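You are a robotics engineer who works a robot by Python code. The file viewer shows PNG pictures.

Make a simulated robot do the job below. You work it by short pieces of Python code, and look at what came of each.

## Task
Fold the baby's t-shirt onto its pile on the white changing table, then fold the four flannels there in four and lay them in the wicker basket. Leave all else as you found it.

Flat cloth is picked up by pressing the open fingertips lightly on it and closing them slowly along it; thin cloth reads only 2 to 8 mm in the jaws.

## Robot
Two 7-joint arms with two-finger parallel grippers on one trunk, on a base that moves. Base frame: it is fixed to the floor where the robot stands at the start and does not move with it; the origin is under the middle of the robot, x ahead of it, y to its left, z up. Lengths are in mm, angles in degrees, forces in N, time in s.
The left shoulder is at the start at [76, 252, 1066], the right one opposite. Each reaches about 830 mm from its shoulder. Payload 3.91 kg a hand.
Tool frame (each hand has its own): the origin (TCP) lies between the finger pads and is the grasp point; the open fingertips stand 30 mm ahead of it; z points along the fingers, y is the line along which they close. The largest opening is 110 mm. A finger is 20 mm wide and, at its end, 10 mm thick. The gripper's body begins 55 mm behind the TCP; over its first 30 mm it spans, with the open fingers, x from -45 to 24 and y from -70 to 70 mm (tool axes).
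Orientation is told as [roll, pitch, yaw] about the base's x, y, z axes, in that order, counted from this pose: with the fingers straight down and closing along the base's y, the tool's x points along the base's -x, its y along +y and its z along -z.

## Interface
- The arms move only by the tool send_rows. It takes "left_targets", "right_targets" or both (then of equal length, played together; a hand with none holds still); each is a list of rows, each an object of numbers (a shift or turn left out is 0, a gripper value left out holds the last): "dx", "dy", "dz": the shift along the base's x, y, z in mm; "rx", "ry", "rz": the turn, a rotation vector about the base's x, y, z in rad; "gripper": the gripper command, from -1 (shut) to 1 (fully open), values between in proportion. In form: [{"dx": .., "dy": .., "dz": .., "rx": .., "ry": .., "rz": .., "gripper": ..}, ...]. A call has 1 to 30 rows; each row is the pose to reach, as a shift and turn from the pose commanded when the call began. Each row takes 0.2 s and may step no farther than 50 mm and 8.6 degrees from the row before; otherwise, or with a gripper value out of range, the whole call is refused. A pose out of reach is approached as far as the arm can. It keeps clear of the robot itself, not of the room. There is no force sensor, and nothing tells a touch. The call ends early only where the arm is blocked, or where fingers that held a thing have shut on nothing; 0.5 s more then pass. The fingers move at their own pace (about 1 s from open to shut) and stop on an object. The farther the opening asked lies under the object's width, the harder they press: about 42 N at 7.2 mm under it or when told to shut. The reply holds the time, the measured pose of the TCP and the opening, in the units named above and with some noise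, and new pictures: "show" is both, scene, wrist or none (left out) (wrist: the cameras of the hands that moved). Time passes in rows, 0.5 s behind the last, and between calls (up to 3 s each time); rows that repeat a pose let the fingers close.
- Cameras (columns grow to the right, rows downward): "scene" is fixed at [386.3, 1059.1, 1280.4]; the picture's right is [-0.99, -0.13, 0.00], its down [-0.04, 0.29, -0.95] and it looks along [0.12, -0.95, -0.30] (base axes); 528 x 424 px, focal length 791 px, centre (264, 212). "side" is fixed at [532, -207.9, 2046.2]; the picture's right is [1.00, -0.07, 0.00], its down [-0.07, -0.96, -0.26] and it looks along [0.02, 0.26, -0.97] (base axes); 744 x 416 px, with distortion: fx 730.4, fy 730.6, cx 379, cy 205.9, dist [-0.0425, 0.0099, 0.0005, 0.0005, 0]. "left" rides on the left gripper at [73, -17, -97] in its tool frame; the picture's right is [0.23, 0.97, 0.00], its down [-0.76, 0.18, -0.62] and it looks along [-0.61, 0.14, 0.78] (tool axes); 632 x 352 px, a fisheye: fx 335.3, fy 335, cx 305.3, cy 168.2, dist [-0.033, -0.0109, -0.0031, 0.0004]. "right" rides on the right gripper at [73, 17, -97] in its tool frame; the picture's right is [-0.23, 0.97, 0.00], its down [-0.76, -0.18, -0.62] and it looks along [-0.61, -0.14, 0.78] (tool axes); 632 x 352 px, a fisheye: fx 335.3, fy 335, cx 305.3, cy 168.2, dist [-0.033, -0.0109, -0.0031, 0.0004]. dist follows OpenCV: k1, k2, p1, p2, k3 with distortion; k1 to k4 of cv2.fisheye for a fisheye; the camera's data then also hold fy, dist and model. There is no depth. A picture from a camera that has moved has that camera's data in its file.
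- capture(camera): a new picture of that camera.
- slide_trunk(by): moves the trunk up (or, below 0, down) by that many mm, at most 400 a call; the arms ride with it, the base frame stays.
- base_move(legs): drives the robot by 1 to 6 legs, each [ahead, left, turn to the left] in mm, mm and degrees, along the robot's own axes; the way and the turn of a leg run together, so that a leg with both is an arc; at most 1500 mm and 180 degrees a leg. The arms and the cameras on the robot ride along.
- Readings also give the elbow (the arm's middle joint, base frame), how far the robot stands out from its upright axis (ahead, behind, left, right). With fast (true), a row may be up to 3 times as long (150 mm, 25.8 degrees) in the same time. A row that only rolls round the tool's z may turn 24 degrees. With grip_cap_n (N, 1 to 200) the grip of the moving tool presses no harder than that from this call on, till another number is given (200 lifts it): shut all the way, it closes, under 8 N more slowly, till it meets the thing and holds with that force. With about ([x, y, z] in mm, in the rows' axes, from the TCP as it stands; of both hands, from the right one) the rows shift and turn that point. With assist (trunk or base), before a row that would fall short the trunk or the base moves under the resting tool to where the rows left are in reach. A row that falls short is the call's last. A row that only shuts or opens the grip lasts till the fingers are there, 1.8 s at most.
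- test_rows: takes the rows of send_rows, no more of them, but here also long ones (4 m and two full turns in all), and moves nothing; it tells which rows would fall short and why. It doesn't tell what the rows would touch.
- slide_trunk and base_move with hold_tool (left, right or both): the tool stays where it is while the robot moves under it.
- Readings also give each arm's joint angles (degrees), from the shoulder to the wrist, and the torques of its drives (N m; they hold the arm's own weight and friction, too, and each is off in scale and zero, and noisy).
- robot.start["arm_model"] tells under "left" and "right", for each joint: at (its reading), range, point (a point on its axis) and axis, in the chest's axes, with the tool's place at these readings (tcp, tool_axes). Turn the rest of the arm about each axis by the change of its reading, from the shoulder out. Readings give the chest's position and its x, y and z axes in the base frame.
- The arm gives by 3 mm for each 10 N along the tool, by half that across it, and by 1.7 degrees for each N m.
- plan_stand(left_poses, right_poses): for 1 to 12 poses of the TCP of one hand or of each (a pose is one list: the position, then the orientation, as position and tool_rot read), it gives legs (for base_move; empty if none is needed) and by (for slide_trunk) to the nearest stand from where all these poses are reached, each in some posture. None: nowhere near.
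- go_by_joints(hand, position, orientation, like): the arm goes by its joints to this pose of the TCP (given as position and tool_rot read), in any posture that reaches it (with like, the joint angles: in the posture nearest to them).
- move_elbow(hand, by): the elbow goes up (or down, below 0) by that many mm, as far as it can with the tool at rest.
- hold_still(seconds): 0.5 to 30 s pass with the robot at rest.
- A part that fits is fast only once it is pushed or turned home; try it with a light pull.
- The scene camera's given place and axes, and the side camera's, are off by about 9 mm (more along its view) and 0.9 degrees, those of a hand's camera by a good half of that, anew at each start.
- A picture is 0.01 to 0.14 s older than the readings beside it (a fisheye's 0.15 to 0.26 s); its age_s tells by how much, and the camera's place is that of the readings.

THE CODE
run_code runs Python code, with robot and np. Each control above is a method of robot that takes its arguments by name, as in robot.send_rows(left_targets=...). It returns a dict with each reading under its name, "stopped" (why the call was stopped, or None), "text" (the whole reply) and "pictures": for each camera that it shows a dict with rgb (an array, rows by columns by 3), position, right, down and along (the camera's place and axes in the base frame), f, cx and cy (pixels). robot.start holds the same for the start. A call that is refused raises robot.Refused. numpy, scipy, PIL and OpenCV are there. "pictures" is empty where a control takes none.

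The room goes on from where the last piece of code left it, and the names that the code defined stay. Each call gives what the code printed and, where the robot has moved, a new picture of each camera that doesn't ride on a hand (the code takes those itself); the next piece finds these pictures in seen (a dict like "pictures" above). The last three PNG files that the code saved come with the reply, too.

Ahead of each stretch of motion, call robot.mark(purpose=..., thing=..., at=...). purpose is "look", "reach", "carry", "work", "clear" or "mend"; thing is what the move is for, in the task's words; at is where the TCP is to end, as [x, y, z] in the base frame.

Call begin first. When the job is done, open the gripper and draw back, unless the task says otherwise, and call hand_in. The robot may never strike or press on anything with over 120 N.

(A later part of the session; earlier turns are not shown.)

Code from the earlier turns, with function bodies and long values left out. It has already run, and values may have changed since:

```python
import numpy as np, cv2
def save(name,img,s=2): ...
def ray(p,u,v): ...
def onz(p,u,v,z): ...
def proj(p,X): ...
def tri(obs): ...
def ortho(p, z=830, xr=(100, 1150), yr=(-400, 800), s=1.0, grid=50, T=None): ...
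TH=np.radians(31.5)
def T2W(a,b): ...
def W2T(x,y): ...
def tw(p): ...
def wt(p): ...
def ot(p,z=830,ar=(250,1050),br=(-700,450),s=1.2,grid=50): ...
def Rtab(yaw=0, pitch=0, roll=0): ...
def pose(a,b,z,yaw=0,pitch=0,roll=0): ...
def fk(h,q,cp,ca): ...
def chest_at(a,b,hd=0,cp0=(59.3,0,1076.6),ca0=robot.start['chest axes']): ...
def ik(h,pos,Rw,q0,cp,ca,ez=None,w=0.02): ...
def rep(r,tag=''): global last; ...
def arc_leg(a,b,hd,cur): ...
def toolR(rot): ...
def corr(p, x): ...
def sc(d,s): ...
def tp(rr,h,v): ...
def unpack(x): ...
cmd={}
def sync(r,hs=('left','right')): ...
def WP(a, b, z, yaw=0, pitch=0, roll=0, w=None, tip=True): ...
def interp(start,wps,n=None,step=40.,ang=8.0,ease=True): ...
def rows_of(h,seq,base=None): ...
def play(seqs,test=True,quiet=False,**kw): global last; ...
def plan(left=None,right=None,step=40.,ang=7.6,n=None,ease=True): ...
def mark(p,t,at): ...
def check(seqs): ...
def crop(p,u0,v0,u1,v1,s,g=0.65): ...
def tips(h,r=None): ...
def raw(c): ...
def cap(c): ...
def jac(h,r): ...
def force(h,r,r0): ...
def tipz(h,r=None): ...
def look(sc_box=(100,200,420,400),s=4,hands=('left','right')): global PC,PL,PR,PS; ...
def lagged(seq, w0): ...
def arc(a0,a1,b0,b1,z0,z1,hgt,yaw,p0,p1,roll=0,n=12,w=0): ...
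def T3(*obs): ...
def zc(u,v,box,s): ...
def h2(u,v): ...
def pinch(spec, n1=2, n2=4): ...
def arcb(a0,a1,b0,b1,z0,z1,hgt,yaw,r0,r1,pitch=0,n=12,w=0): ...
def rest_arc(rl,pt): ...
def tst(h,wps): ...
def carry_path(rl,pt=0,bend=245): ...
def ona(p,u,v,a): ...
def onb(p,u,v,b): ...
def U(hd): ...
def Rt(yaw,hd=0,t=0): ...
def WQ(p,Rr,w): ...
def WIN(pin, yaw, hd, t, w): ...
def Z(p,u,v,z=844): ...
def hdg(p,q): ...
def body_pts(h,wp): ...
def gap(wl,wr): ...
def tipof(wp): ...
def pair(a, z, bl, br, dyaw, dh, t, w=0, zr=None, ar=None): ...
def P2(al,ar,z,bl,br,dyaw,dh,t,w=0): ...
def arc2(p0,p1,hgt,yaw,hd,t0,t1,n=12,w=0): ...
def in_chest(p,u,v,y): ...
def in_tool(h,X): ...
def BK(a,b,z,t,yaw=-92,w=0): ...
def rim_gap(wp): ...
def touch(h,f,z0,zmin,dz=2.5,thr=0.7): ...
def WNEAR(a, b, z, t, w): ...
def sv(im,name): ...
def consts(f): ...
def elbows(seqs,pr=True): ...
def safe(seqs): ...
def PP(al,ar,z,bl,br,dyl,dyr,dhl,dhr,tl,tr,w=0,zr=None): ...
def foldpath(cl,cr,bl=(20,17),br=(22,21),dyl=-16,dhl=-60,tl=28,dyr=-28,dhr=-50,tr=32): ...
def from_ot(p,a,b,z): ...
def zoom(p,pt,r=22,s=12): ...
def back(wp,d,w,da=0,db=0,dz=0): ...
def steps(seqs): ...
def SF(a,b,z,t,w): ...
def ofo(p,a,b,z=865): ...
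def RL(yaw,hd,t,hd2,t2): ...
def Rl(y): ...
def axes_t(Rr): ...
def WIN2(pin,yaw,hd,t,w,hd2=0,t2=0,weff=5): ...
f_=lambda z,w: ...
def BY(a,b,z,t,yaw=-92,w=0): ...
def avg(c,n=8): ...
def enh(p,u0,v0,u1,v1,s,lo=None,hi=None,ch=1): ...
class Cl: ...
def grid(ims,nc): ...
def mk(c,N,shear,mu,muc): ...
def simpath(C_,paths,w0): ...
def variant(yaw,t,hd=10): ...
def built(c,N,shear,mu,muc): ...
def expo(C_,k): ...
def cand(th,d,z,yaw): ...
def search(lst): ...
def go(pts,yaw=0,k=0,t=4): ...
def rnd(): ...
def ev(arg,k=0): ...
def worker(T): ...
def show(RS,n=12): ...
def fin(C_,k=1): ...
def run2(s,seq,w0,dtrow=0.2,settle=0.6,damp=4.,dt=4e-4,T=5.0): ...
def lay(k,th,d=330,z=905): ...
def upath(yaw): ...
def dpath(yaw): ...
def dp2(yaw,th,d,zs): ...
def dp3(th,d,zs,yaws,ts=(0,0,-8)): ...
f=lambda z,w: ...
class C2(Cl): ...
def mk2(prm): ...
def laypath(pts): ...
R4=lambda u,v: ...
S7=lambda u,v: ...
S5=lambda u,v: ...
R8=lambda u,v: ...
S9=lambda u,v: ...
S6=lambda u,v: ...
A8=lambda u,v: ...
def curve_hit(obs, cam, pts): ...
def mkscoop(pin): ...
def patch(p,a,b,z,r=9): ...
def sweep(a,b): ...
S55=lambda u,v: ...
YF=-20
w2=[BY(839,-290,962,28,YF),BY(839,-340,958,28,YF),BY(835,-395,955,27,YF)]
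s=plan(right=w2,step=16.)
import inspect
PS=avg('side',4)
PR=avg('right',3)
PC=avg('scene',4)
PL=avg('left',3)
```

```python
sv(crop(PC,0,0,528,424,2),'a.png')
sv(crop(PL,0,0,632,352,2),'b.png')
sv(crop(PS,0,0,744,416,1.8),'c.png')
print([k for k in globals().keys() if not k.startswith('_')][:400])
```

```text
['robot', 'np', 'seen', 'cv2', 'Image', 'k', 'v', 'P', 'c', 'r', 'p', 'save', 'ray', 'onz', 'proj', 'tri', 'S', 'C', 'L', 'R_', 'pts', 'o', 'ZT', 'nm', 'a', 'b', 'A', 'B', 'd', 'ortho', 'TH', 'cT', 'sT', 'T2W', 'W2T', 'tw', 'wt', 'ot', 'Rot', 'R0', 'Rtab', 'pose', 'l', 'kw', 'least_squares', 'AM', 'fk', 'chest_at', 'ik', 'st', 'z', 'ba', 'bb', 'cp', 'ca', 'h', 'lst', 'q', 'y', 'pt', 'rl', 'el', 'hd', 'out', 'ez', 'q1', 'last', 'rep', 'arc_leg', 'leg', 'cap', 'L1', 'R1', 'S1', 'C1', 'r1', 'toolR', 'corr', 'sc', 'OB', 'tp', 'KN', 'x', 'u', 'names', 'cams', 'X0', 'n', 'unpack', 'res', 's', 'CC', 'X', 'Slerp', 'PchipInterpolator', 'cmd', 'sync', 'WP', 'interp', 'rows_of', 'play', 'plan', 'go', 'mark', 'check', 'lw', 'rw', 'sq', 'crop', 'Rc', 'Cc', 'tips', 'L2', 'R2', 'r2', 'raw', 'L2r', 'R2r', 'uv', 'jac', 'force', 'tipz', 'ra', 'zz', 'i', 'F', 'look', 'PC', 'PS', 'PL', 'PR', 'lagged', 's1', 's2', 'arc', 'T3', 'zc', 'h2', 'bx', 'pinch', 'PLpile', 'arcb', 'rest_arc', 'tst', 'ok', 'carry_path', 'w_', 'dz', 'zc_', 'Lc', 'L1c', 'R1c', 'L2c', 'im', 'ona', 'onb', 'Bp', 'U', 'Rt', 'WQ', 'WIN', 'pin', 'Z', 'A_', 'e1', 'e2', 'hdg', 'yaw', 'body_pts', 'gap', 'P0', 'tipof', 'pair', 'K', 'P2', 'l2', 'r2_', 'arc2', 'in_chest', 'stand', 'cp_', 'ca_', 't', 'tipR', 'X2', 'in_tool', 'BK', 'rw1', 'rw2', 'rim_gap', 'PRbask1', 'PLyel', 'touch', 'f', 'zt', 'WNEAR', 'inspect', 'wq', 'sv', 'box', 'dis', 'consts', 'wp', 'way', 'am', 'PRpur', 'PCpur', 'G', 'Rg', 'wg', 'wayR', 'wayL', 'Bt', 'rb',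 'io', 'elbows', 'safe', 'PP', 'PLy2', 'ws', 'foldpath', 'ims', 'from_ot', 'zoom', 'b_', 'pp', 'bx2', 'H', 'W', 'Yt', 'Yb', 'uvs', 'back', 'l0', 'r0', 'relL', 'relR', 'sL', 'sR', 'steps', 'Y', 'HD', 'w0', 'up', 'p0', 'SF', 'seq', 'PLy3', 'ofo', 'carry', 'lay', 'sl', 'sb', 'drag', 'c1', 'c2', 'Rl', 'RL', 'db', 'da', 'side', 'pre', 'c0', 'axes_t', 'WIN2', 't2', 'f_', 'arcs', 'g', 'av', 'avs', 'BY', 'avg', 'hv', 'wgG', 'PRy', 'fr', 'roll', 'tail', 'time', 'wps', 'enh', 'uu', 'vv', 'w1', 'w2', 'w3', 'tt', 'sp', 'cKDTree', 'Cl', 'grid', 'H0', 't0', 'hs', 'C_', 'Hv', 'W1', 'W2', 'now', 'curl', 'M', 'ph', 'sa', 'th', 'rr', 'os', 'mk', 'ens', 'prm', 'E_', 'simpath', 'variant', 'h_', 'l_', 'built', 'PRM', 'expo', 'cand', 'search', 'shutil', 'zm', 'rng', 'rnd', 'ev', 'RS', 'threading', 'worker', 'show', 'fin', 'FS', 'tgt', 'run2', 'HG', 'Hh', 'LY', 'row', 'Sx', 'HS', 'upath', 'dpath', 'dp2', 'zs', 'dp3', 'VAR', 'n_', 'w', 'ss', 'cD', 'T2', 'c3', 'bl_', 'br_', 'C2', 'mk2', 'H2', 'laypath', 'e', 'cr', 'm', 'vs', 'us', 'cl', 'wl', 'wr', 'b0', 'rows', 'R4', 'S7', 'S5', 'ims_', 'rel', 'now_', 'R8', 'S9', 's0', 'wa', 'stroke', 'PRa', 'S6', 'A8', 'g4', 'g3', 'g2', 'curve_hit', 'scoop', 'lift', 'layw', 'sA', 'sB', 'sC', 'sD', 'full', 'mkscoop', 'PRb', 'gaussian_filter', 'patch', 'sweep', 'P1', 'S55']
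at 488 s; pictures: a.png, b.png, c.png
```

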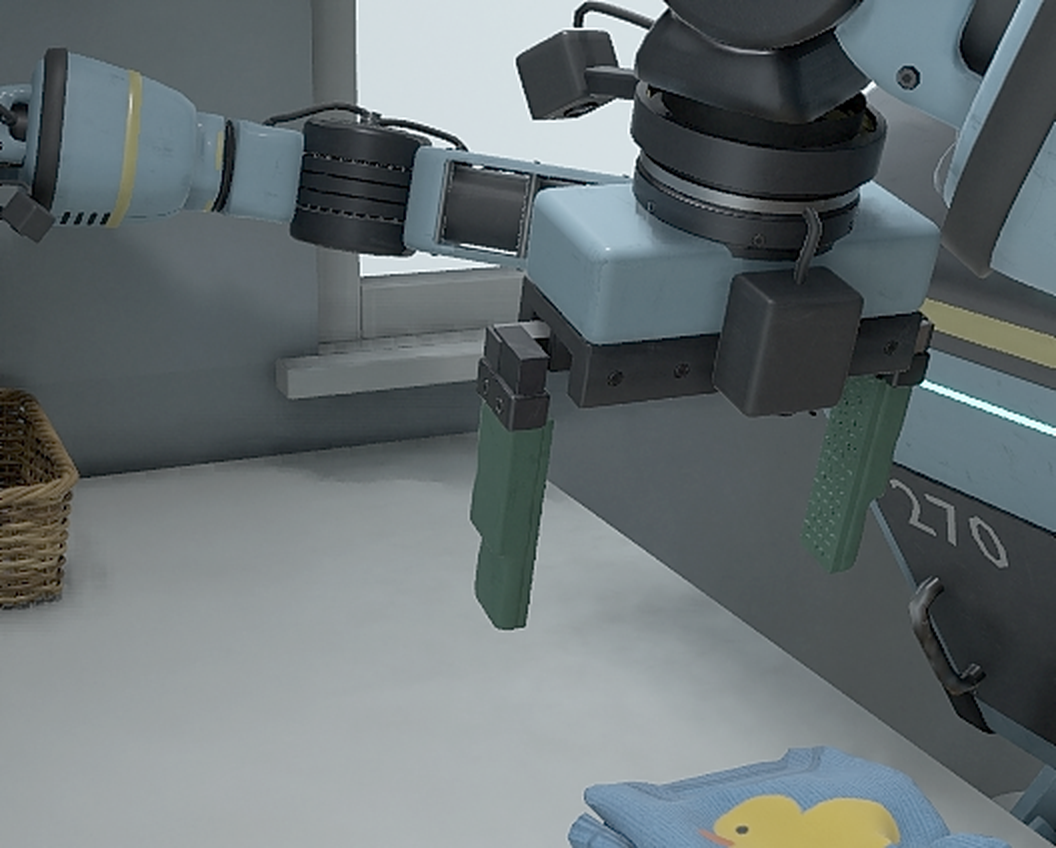

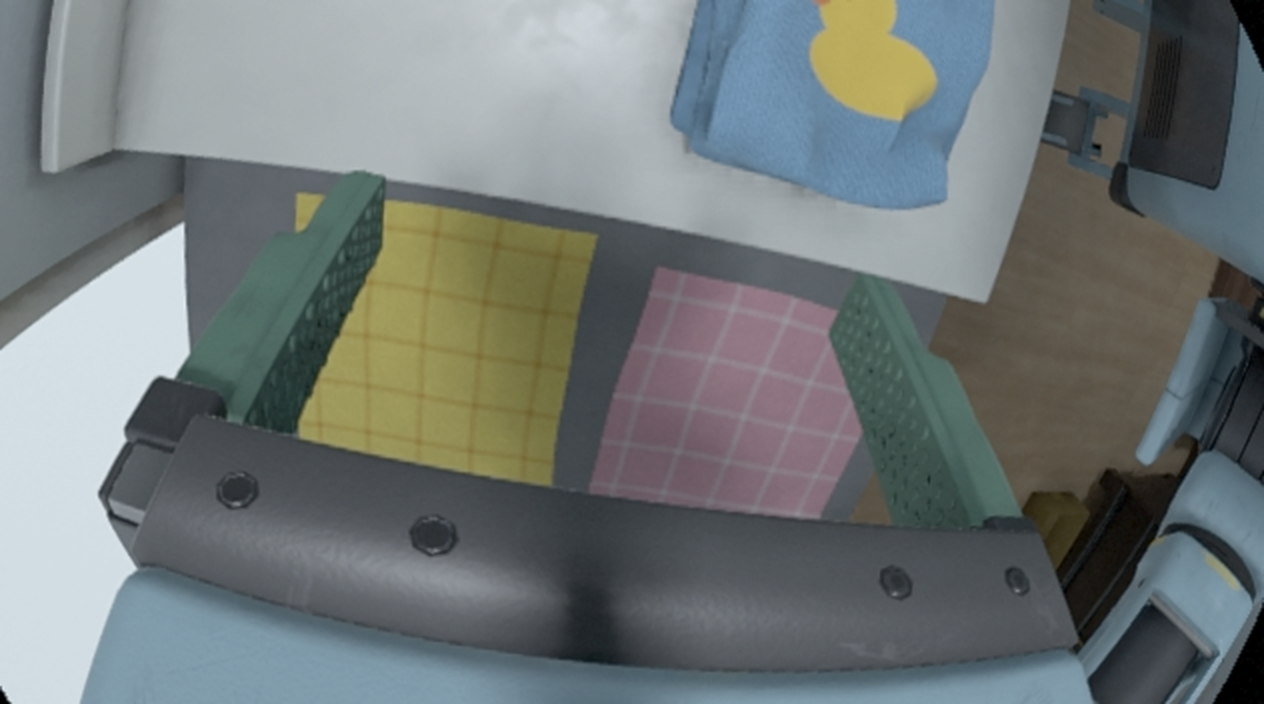

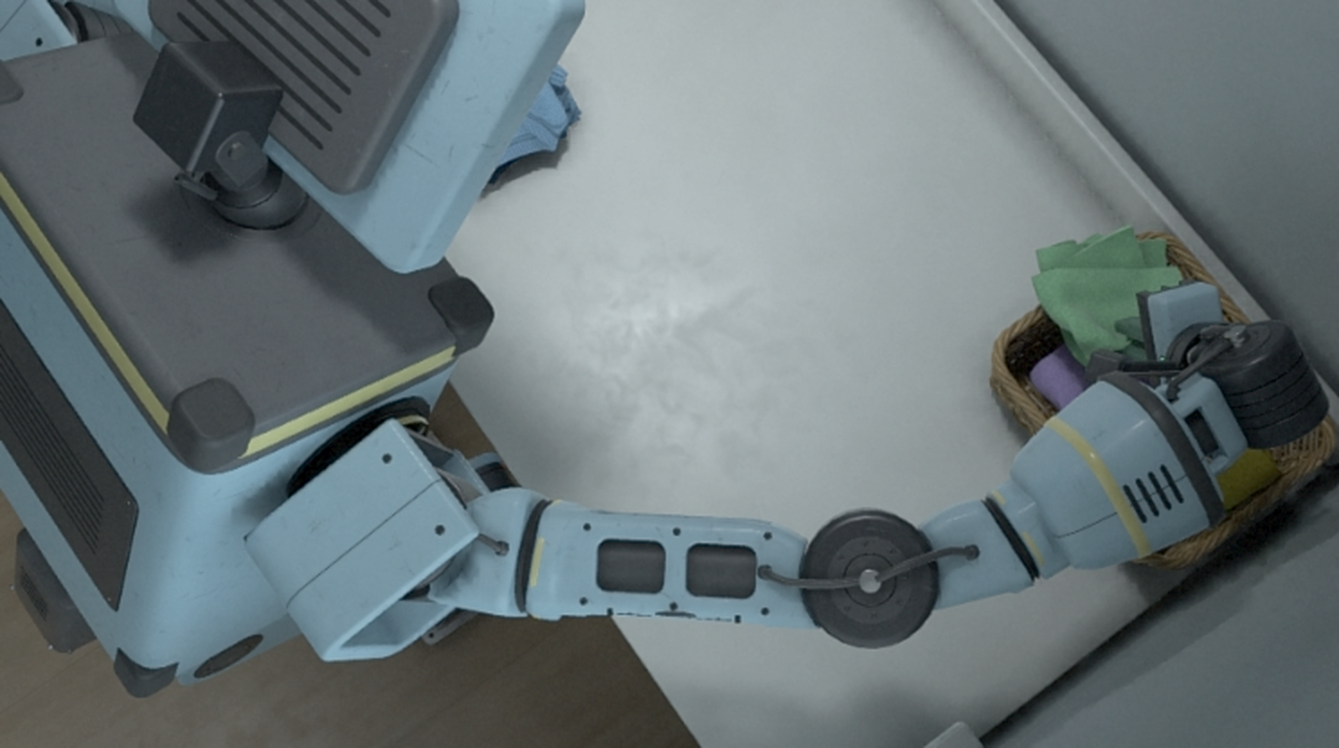

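```python
PS=avg('side',10)
im=ot(PS,940,(700,980),(-520,-240),3.4,20)
sv(im,'a.png')
for nm,(u,v) in dict(l3=(490,205),l2=(575,240),top=(603,310),l1=(410,228),c_top=(243,335),c_low=(252,268)).items():
    print(nm,[np.round(wt(onz(PS,520+u/4.5,80+v/4.5,z)),0) for z in (935,950)])
sv(enh(PS,555,110,675,210,8),'b.png')
```

```text
l3 [array([ 911., -325.,  935.]), array([ 904., -326.,  950.])]
l2 [array([ 928., -353.,  935.]), array([ 920., -354.,  950.])]
top [array([ 919., -379.,  935.]), array([ 911., -380.,  950.])]
l1 [array([ 882., -315.,  935.]), array([ 875., -317.,  950.])]
c_top [array([ 807., -312.,  935.]), array([ 801., -314.,  950.])]
c_low [array([ 826., -294.,  935.]), array([ 819., -296.,  950.])]
at 488 s; pictures: a.png, b.png
```

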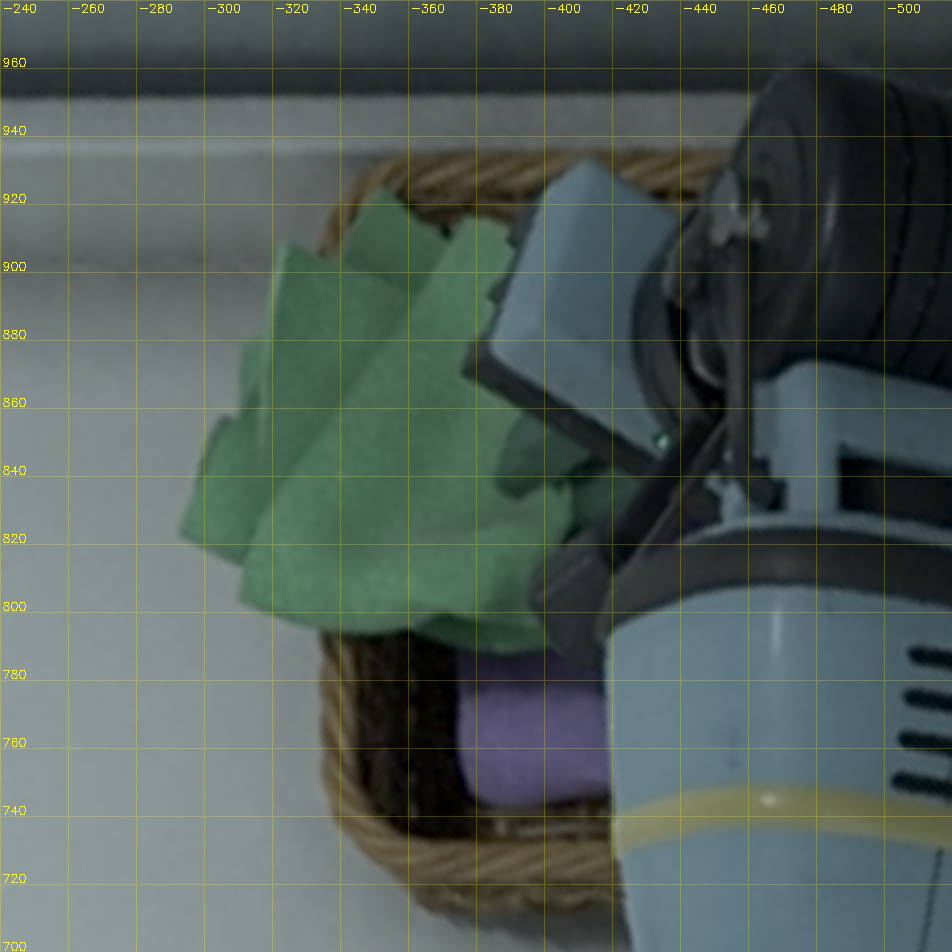

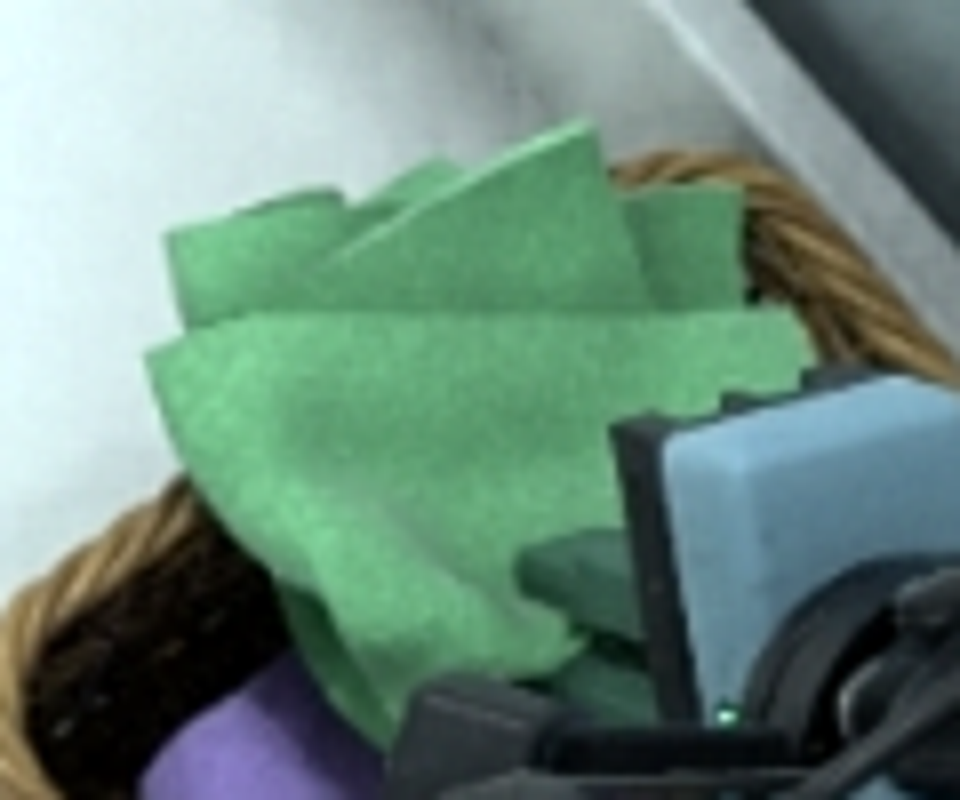

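```python
PR=avg('right',6)
sv(enh(PR,180,60,470,290,4),'a.png')
tp_=tipof(cmd['right']) if False else None
def rayscan(p,u,v,zs):
    return [np.round(wt(onz(p,u,v,z)),0).tolist() for z in zs]
print('nose far',rayscan(PR,655/2,485/2,(950,935,920,905)))
print('nose near',rayscan(PR,492/2,118/2,(960,945,930,915)))
print('l3 corner',rayscan(PR,916/2,238/2,(960,950,940,930)))
print('l2 corner',rayscan(PR,838/2,310/2,(950,940,930,920,910)))
print('top corner',rayscan(PR,785/2,345/2,(960,950,940,930,920)))
for nm,(u,v),(u2,v2) in [('l3',(490,205),(916,238)),('l2',(575,240),(838,310)),('top',(603,310),(785,345))]:
    print(nm,T3((PS,520+u/4.5,80+v/4.5),(PR,u2/2,v2/2)))
```

```text
nose far [[911.0, -432.0, 950.0], [930.0, -435.0, 935.0], [950.0, -437.0, 920.0], [970.0, -440.0, 905.0]]
nose near [[790.0, -401.0, 960.0], [796.0, -399.0, 945.0], [801.0, -398.0, 930.0], [807.0, -397.0, 915.0]]
l3 corner [[900.0, -324.0, 960.0], [913.0, -316.0, 950.0], [927.0, -309.0, 940.0], [940.0, -301.0, 930.0]]
l2 corner [[910.0, -354.0, 950.0], [923.0, -350.0, 940.0], [936.0, -345.0, 930.0], [949.0, -340.0, 920.0], [962.0, -336.0, 910.0]]
top corner [[891.0, -378.0, 960.0], [904.0, -375.0, 950.0], [917.0, -372.0, 940.0], [929.0, -369.0, 930.0], [942.0, -366.0, 920.0]]
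[ 896.4 -327.2  963.1] [0.9, 0.9]
l3 [ 896.40194621 -327.15802368  963.14741393]
[ 924.2 -351.4  940.1] [1.9, 1.9]
l2 [ 924.24045672 -351.36711861  940.05379686]
[ 913.  -376.3  943.8] [3.2, 3.2]
top [ 913.03372597 -376.34444278  943.79261726]
at 488 s; pictures: a.png
```

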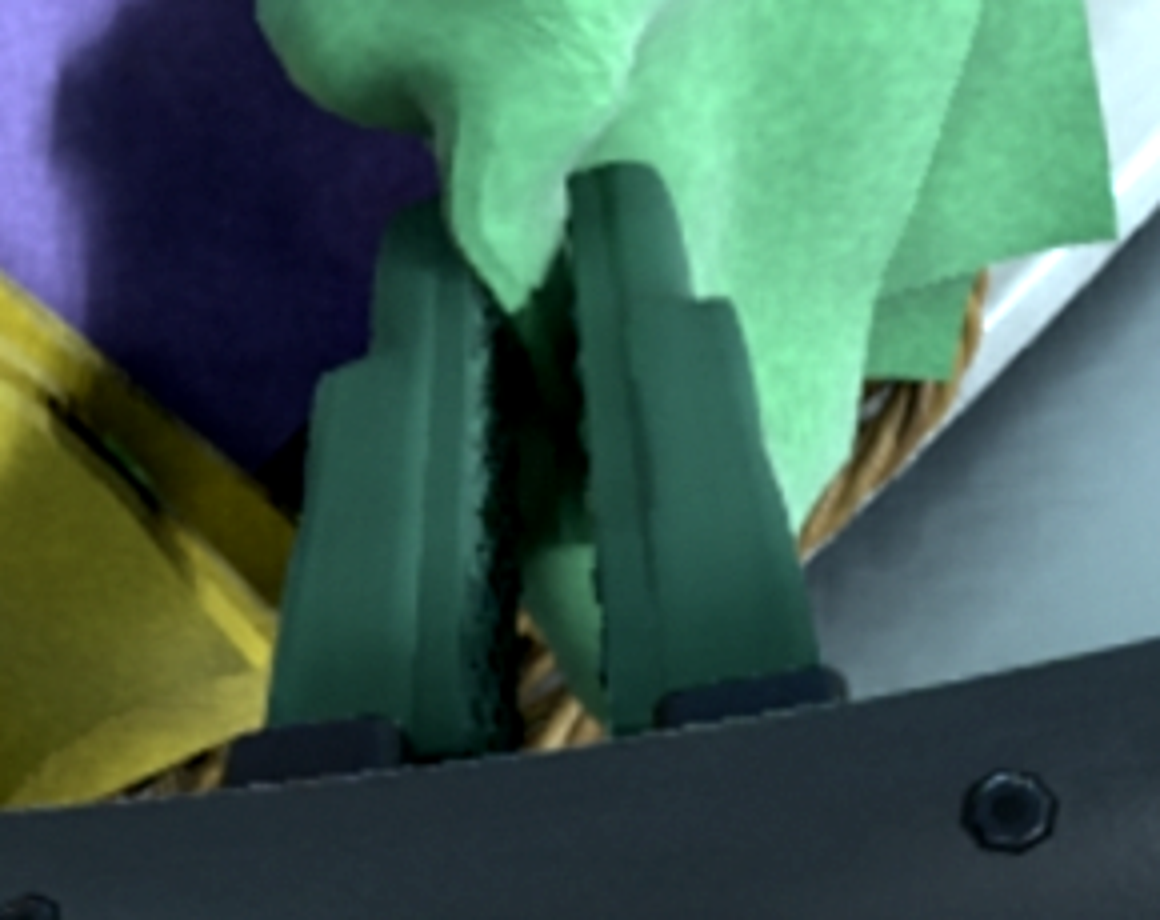

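```python
wps=[BY(828,-414,951,25,YF),BY(822,-430,944,22,YF)]
sq=plan(right=wps,step=14)
print({k:len(v) for k,v in sq.items()} if isinstance(sq,dict) else type(sq))
for w_ in wps: print(np.round(rim_gap(w_),1) if np.isscalar(rim_gap(w_)) else rim_gap(w_))
mark('mend','green flannel',wps[-1])
r=play(sq)
PS=avg('side',6); PR=avg('right',4)
sv(ot(PS,930,(700,980),(-540,-260),3.4,20),'a.png')
sv(crop(PR,0,0,632,352,2),'b.png')
```

```text
{'right': 3}
60
71
 t=488.7 stop=None
  left: T[629.5, 269.4, 1104.5] w=109.8 q=[145, 48, -82, 98, -61, 101, -35] el=[438, 523, 1164] tq=[20.61, -2.63, 8.85, -2.12, 0.11, -0.16]
  right: T[818.4, -440.4, 971.3] w=8.4 q=[129, 51, -86, 41, -73, 94, -164] el=[496, -443, 1097] tq=[17.65, -1.89, 4.24, 0.73, 0.18, 0.01]
at 489 s; pictures: scene, side, a.png, b.png
```

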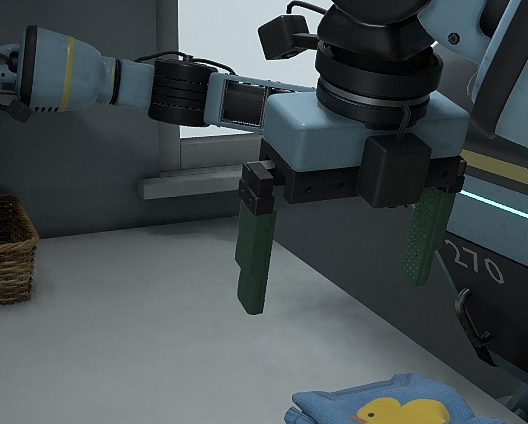

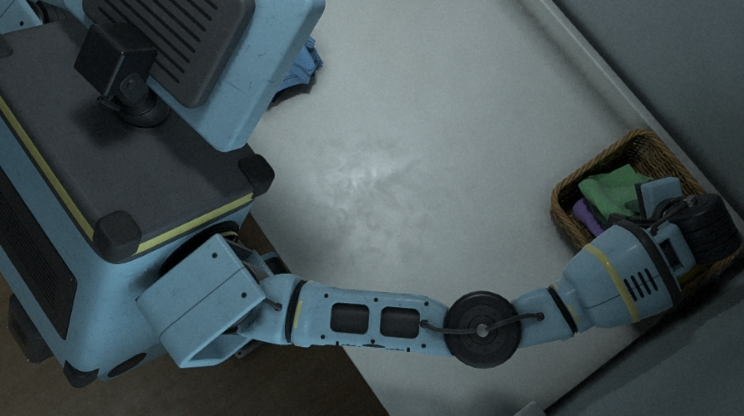

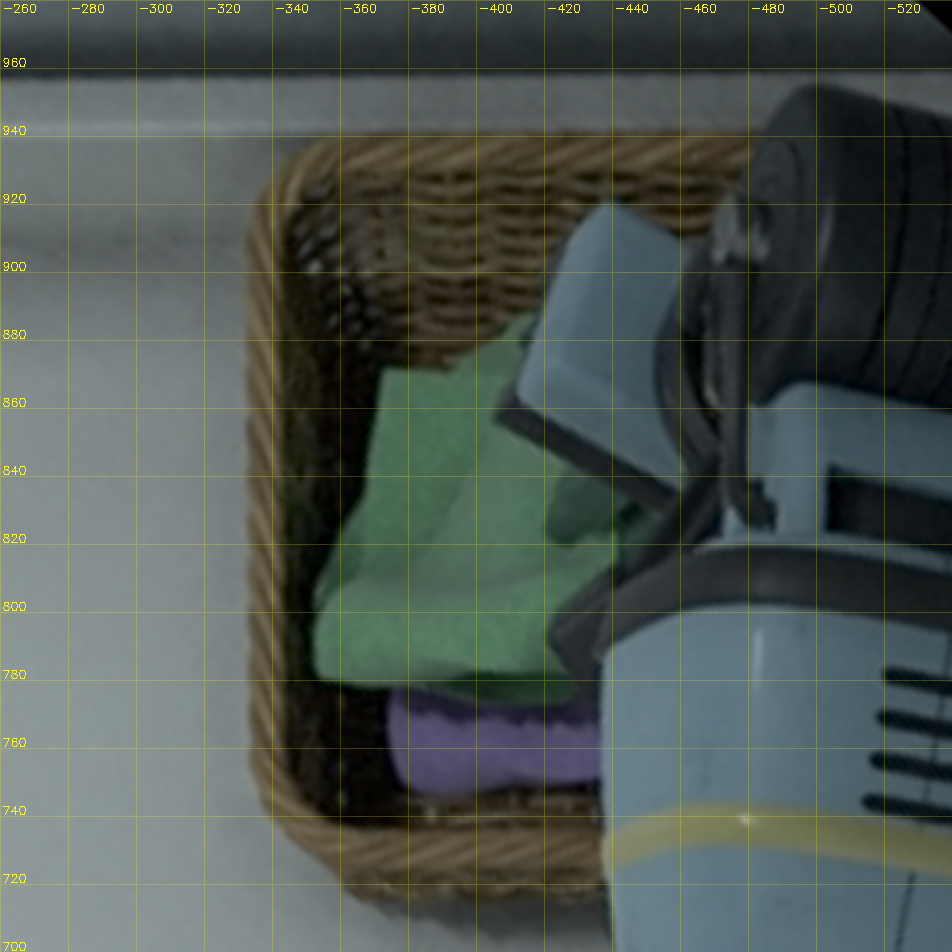

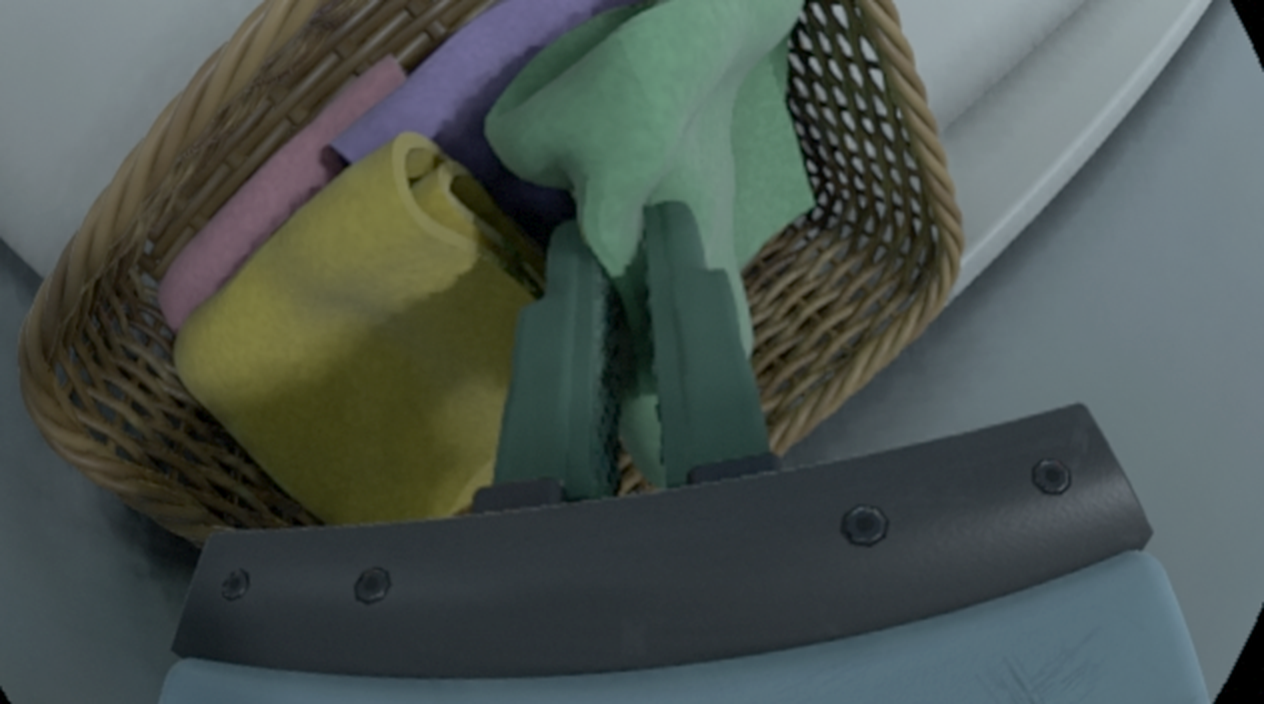

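```python
PS=avg('side',10); PR=avg('right',6)
sv(enh(PS,560,130,680,240,8),'a.png')
sv(enh(PR,200,0,470,260,4),'b.png')
```

```text
at 489 s; pictures: a.png, b.png
```

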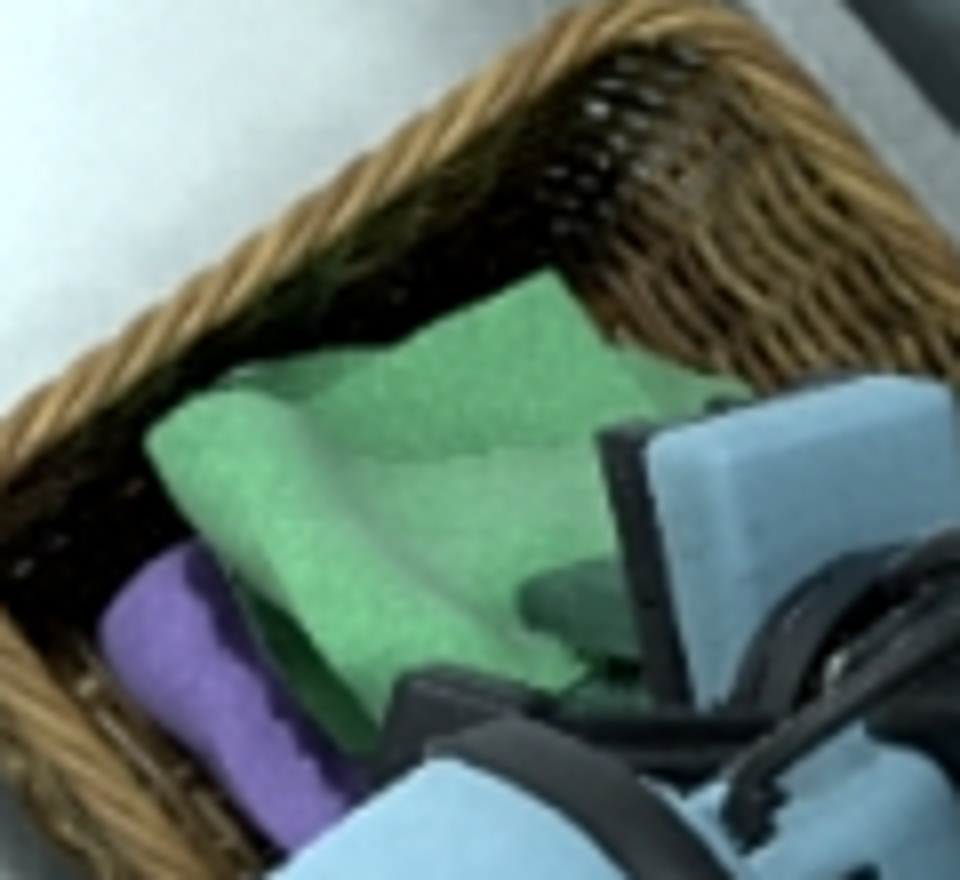

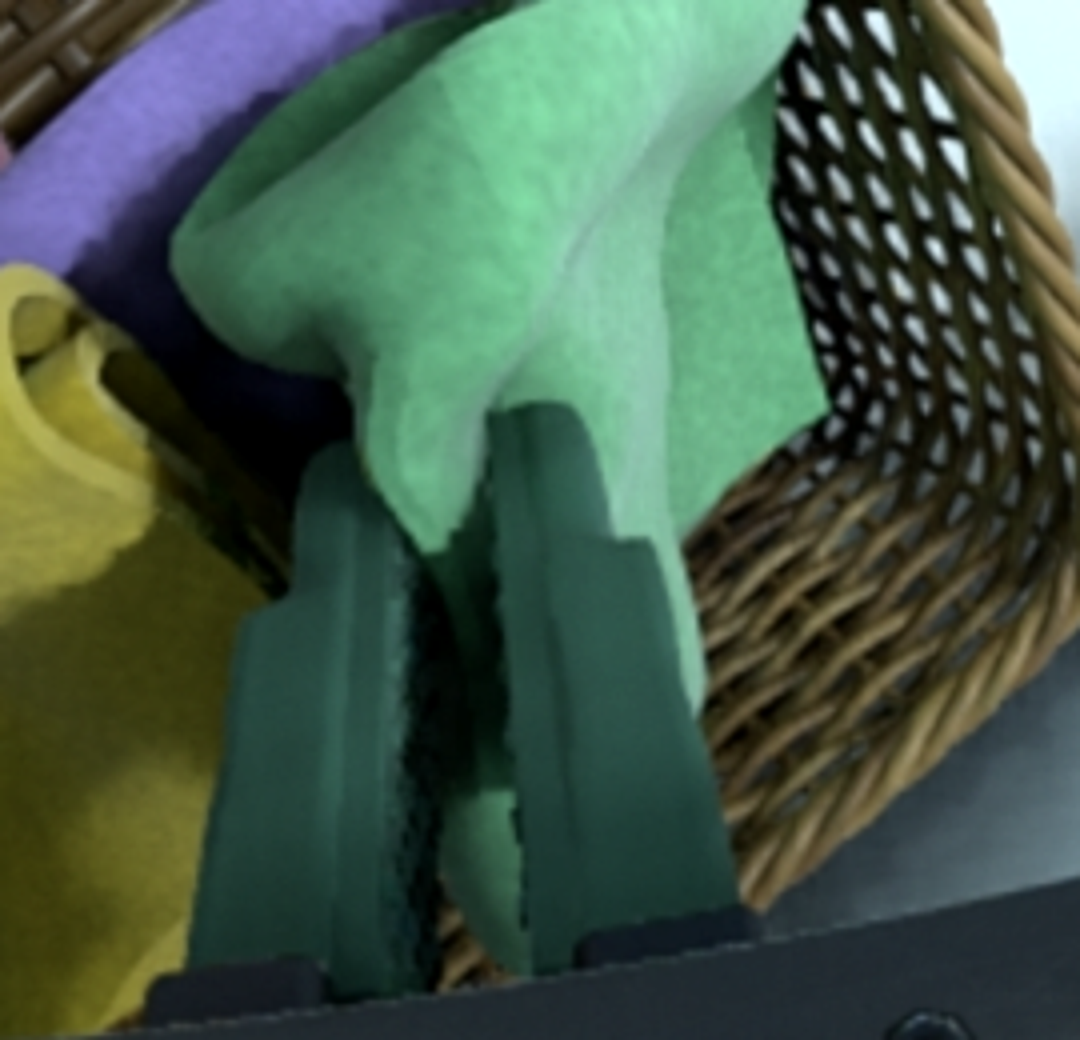

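```python
print(T3((PS,560+550/8,130+270/8),(PR,200+828/4,410/4)))
for nm,(u,v) in dict(ctop=(147,440),clow=(225,375),l2edge=(740,385),l2b=(620,345),topedge=(480,455)).items():
    print(nm,rayscan(PS,560+u/8,130+v/8,(930,910,890,878)))
```

```text
[ 881.9 -372.   906.4] [0.7, 0.7]
[ 881.86557979 -371.98128556  906.36077093]
ctop [[782.0, -355.0, 930.0], [790.0, -353.0, 910.0], [798.0, -352.0, 890.0], [803.0, -350.0, 878.0]]
clow [[804.0, -354.0, 930.0], [812.0, -352.0, 910.0], [820.0, -350.0, 890.0], [825.0, -349.0, 878.0]]
l2edge [[887.0, -415.0, 930.0], [897.0, -414.0, 910.0], [906.0, -413.0, 890.0], [912.0, -413.0, 878.0]]
l2b [[873.0, -394.0, 930.0], [882.0, -393.0, 910.0], [891.0, -392.0, 890.0], [897.0, -392.0, 878.0]]
topedge [[835.0, -396.0, 930.0], [843.0, -395.0, 910.0], [852.0, -394.0, 890.0], [857.0, -393.0, 878.0]]
at 489 s; pictures: none, as the robot has not moved
```

```python
wps=[BY(820,-446,932,19,YF),BY(819,-456,914,15,YF)]
sq=plan(right=wps,step=11)
for w_ in wps: print(rim_gap(w_))
mark('mend','green flannel',wps[-1])
r=play(sq)
PS=avg('side',8); PR=avg('right',4)
sv(ot(PS,900,(700,980),(-560,-280),3.4,20),'a.png')
sv(crop(PR,0,0,632,352,2),'b.png')
sv(enh(PS,560,130,680,240,8),'c.png')
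```

```text
66
55
 t=490.3 stop=None
  left: T[629.5, 269.7, 1104.4] w=109.8 q=[145, 48, -82, 98, -61, 101, -35] el=[438, 523, 1164] tq=[20.46, -2.22, 8.39, -2.1, 0.17, -0.16]
  right: T[816.9, -462.6, 943.6] w=8.4 q=[128, 49, -88, 38, -78, 94, -167] el=[503, -437, 1091] tq=[16.52, -0.34, 3.48, 0.57, -0.27, -0.12]
at 490 s; pictures: scene, side, a.png, b.png, c.png
```

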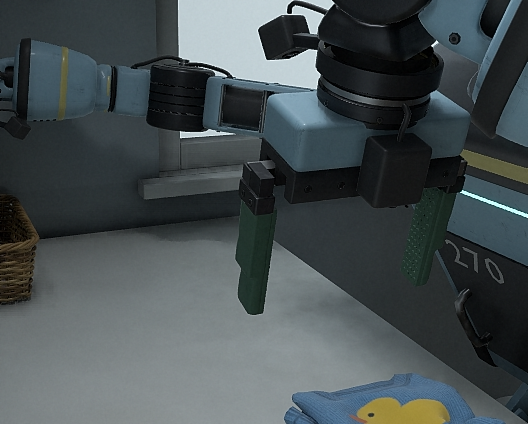

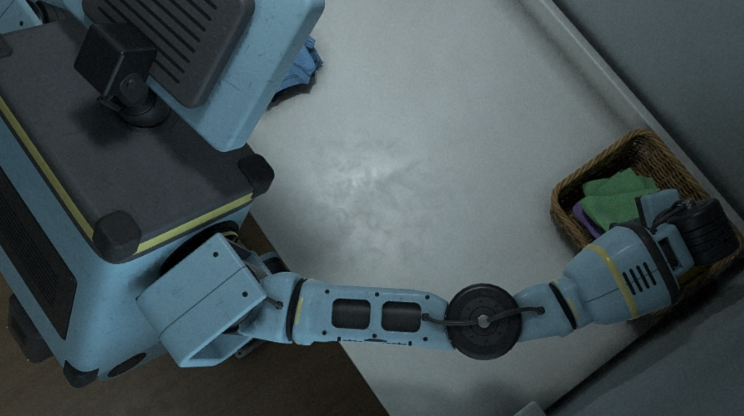

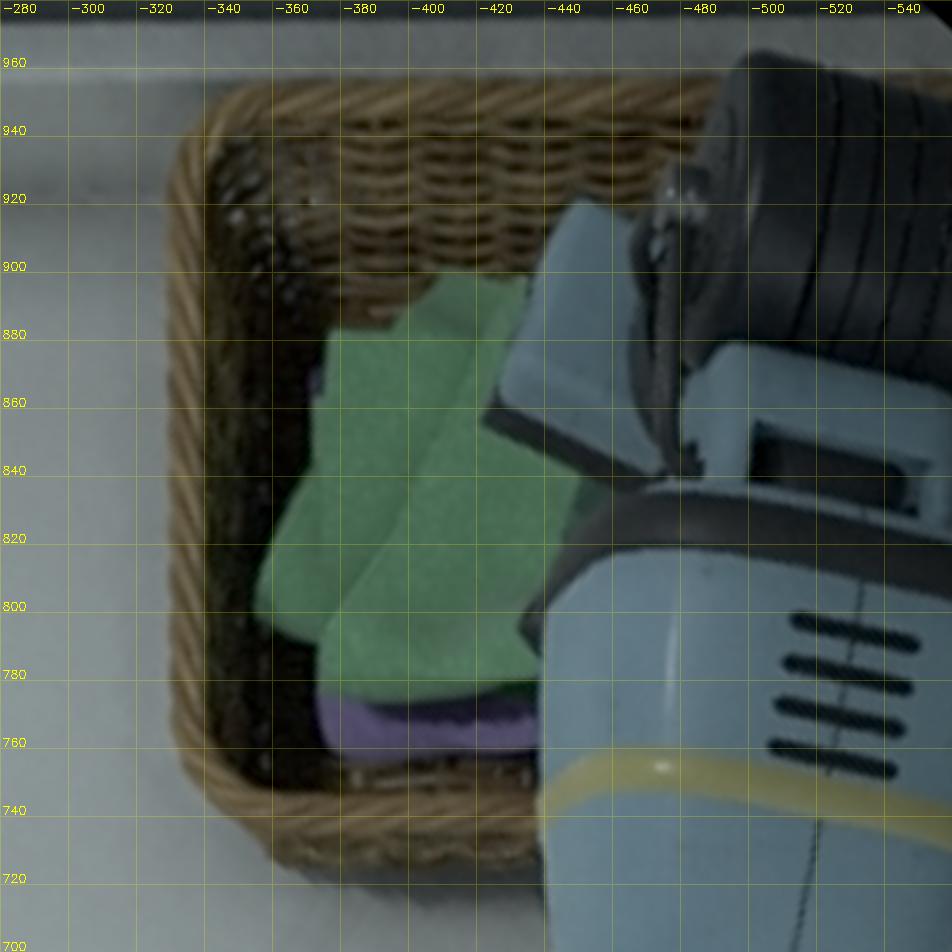

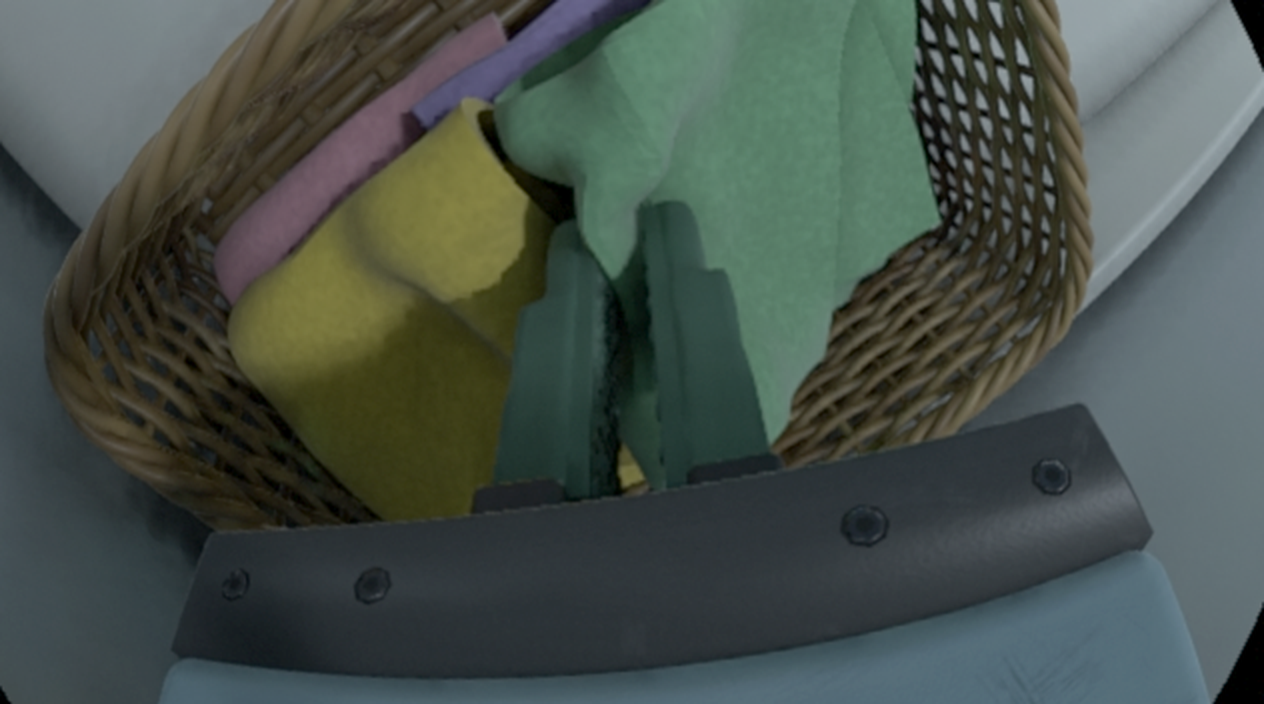

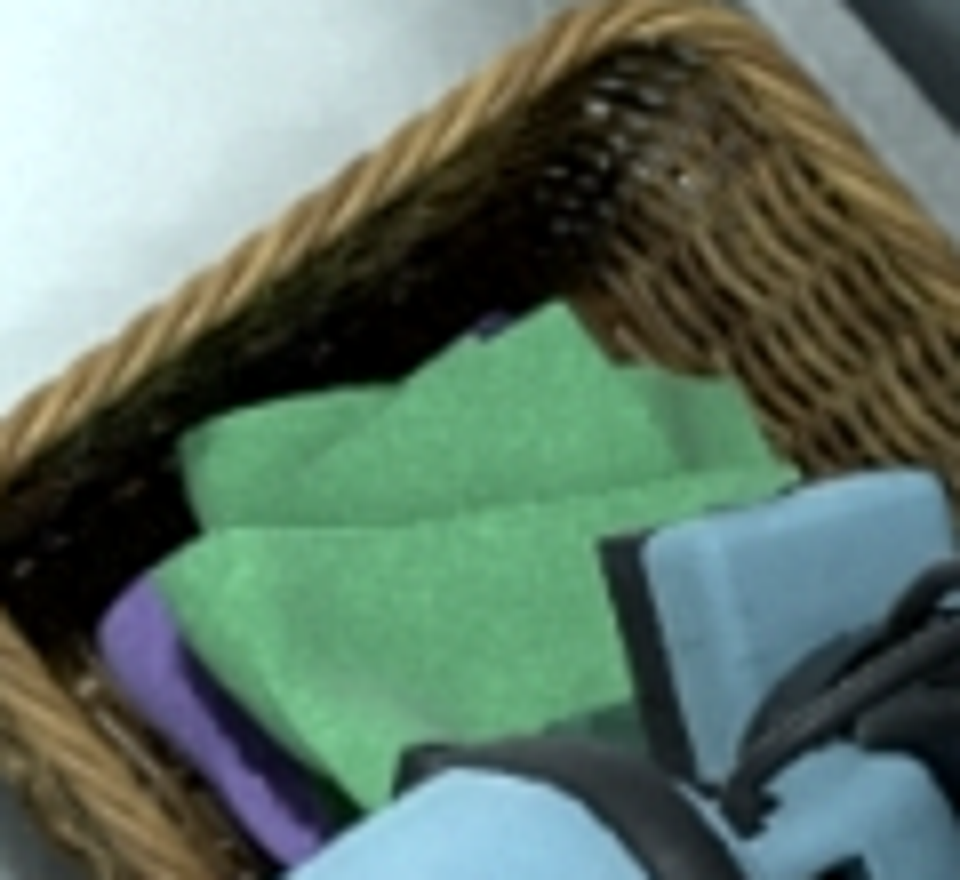

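```python
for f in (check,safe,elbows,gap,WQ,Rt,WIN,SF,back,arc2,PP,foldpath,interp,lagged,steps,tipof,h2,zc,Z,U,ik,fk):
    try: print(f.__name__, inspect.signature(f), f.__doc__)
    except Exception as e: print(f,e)
print(np.degrees(TH) if abs(TH)<3.2 else TH)
def desc(wp):
    R=wp[1].as_matrix()
    return np.round(tipof(wp),1), np.round(wp[0],1), wp[2]
print(desc(BY(700,-100,900,20,0)),desc(BK(700,-100,900,20)),desc(WIN([700,-100,850],-180,-90,10,41)))
import dis as _dis
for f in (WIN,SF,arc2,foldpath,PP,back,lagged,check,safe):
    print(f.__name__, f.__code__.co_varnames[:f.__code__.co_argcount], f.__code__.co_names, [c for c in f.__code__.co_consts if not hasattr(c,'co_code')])
```

```text
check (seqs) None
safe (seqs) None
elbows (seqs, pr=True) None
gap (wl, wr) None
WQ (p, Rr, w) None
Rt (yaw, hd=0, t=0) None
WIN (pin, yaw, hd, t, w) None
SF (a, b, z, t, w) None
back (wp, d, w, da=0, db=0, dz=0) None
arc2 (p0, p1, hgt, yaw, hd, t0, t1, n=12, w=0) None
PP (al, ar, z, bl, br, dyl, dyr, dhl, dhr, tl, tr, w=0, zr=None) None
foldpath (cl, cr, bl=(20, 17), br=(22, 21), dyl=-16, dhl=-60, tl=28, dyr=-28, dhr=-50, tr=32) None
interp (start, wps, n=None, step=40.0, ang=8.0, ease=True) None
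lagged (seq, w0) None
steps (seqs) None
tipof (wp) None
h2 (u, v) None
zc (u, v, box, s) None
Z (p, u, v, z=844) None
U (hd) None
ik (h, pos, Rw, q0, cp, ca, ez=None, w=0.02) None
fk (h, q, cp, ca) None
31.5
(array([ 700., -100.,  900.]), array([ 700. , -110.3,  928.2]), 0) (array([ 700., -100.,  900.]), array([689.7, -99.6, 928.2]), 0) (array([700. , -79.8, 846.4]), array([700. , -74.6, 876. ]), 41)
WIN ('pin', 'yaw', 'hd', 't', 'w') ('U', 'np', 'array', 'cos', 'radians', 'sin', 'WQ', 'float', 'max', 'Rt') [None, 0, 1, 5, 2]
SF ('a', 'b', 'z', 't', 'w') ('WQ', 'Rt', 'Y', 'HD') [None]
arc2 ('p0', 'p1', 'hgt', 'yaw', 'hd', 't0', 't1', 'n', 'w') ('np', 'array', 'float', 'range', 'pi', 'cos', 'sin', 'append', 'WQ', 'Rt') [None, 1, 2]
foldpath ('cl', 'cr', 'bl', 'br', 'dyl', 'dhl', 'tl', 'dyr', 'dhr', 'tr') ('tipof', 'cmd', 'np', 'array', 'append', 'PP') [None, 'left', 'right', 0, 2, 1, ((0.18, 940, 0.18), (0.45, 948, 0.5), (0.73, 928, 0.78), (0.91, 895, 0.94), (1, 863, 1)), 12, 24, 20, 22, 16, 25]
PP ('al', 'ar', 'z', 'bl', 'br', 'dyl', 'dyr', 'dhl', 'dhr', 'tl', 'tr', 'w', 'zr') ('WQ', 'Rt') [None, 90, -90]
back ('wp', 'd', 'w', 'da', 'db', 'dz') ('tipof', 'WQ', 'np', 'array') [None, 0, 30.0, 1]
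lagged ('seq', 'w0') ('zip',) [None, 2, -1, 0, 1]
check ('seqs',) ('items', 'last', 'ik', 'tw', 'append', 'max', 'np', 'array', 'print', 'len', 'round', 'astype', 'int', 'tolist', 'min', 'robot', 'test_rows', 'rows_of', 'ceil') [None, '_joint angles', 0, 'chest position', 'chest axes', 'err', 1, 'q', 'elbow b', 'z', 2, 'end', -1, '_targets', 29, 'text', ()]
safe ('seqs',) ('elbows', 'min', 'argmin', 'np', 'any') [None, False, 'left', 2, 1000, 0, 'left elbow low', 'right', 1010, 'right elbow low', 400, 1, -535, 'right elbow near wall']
at 490 s; pictures: none, as the robot has not moved
```

```python
wps=[BY(820,-449,935,16,-20),BY(821,-432,985,18,-20),BY(815,-408,1048,21,-19),BY(790,-325,1068,22,-13),BY(725,-175,1035,22,-2),BY(672,-72,985,22,5)]
sq=plan(right=wps,step=34)
print(len(sq['right'])); print(safe(sq)); check(sq)
lay2=[BY(655,-56,958,24,6),BY(650,-68,940,27,6),BY(650,-95,915,30,6),BY(650,-125,885,29,6),BY(650,-150,862,26,6)]
sq2=plan(right=wps+lay2,step=40)
check(sq2)
```

```text
16
None
right 16 err 0.0 q [133, 43, -83, 102, -68, 83, -121] elbow b -442.0 -409.0 z 1102.0 end [ 520. -409. 1119.]
every row is in reach
right 18 err 0.0 q [119, 60, -87, 112, -74, 71, -134] elbow b -480.0 -410.0 z 1057.0 end [ 458. -480. 1057.]
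every row is in reach
at 490 s; pictures: scene, side
```

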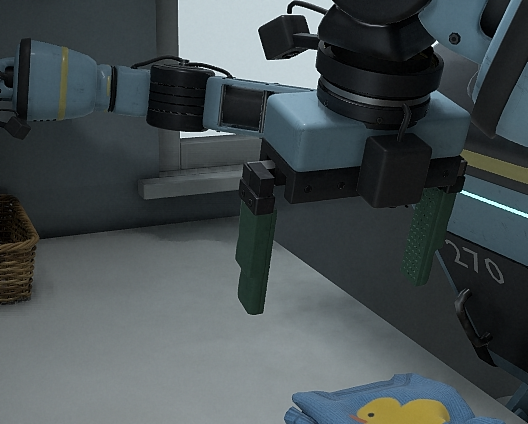

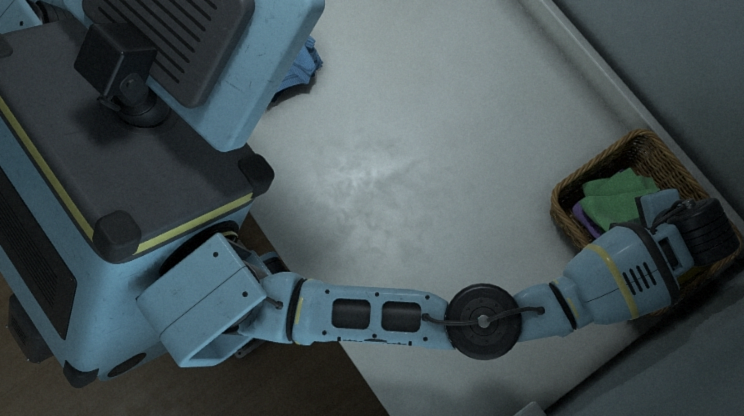

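```python
print(gap(cmd['left'],wps[-1]))
mark('mend','green flannel',wps[-1])
r=play(sq)
PS=avg('side',6); PR=avg('right',4); PC=avg('scene',5)
sv(ot(PS,900,(700,980),(-610,-320),3.2,20),'a.png')
sv(crop(PR,0,0,632,352,2),'b.png')
sv(crop(PC,0,150,260,400,4),'c.png')
```

```text
257.78753201162164
 t=494.0 stop=None
  left: T[629.7, 269.5, 1104.4] w=109.8 q=[145, 48, -82, 98, -61, 101, -35] el=[438, 522, 1164] tq=[20.3, -1.83, 8.89, -2.01, 0.12, -0.21]
  right: T[673.0, -82.8, 1012.1] w=8.4 q=[134, 43, -85, 102, -67, 82, -121] el=[519, -410, 1122] tq=[15.86, -0.46, 7.82, -0.68, 0.24, -0.51]
at 496 s; pictures: scene, side, a.png, b.png, c.png
```

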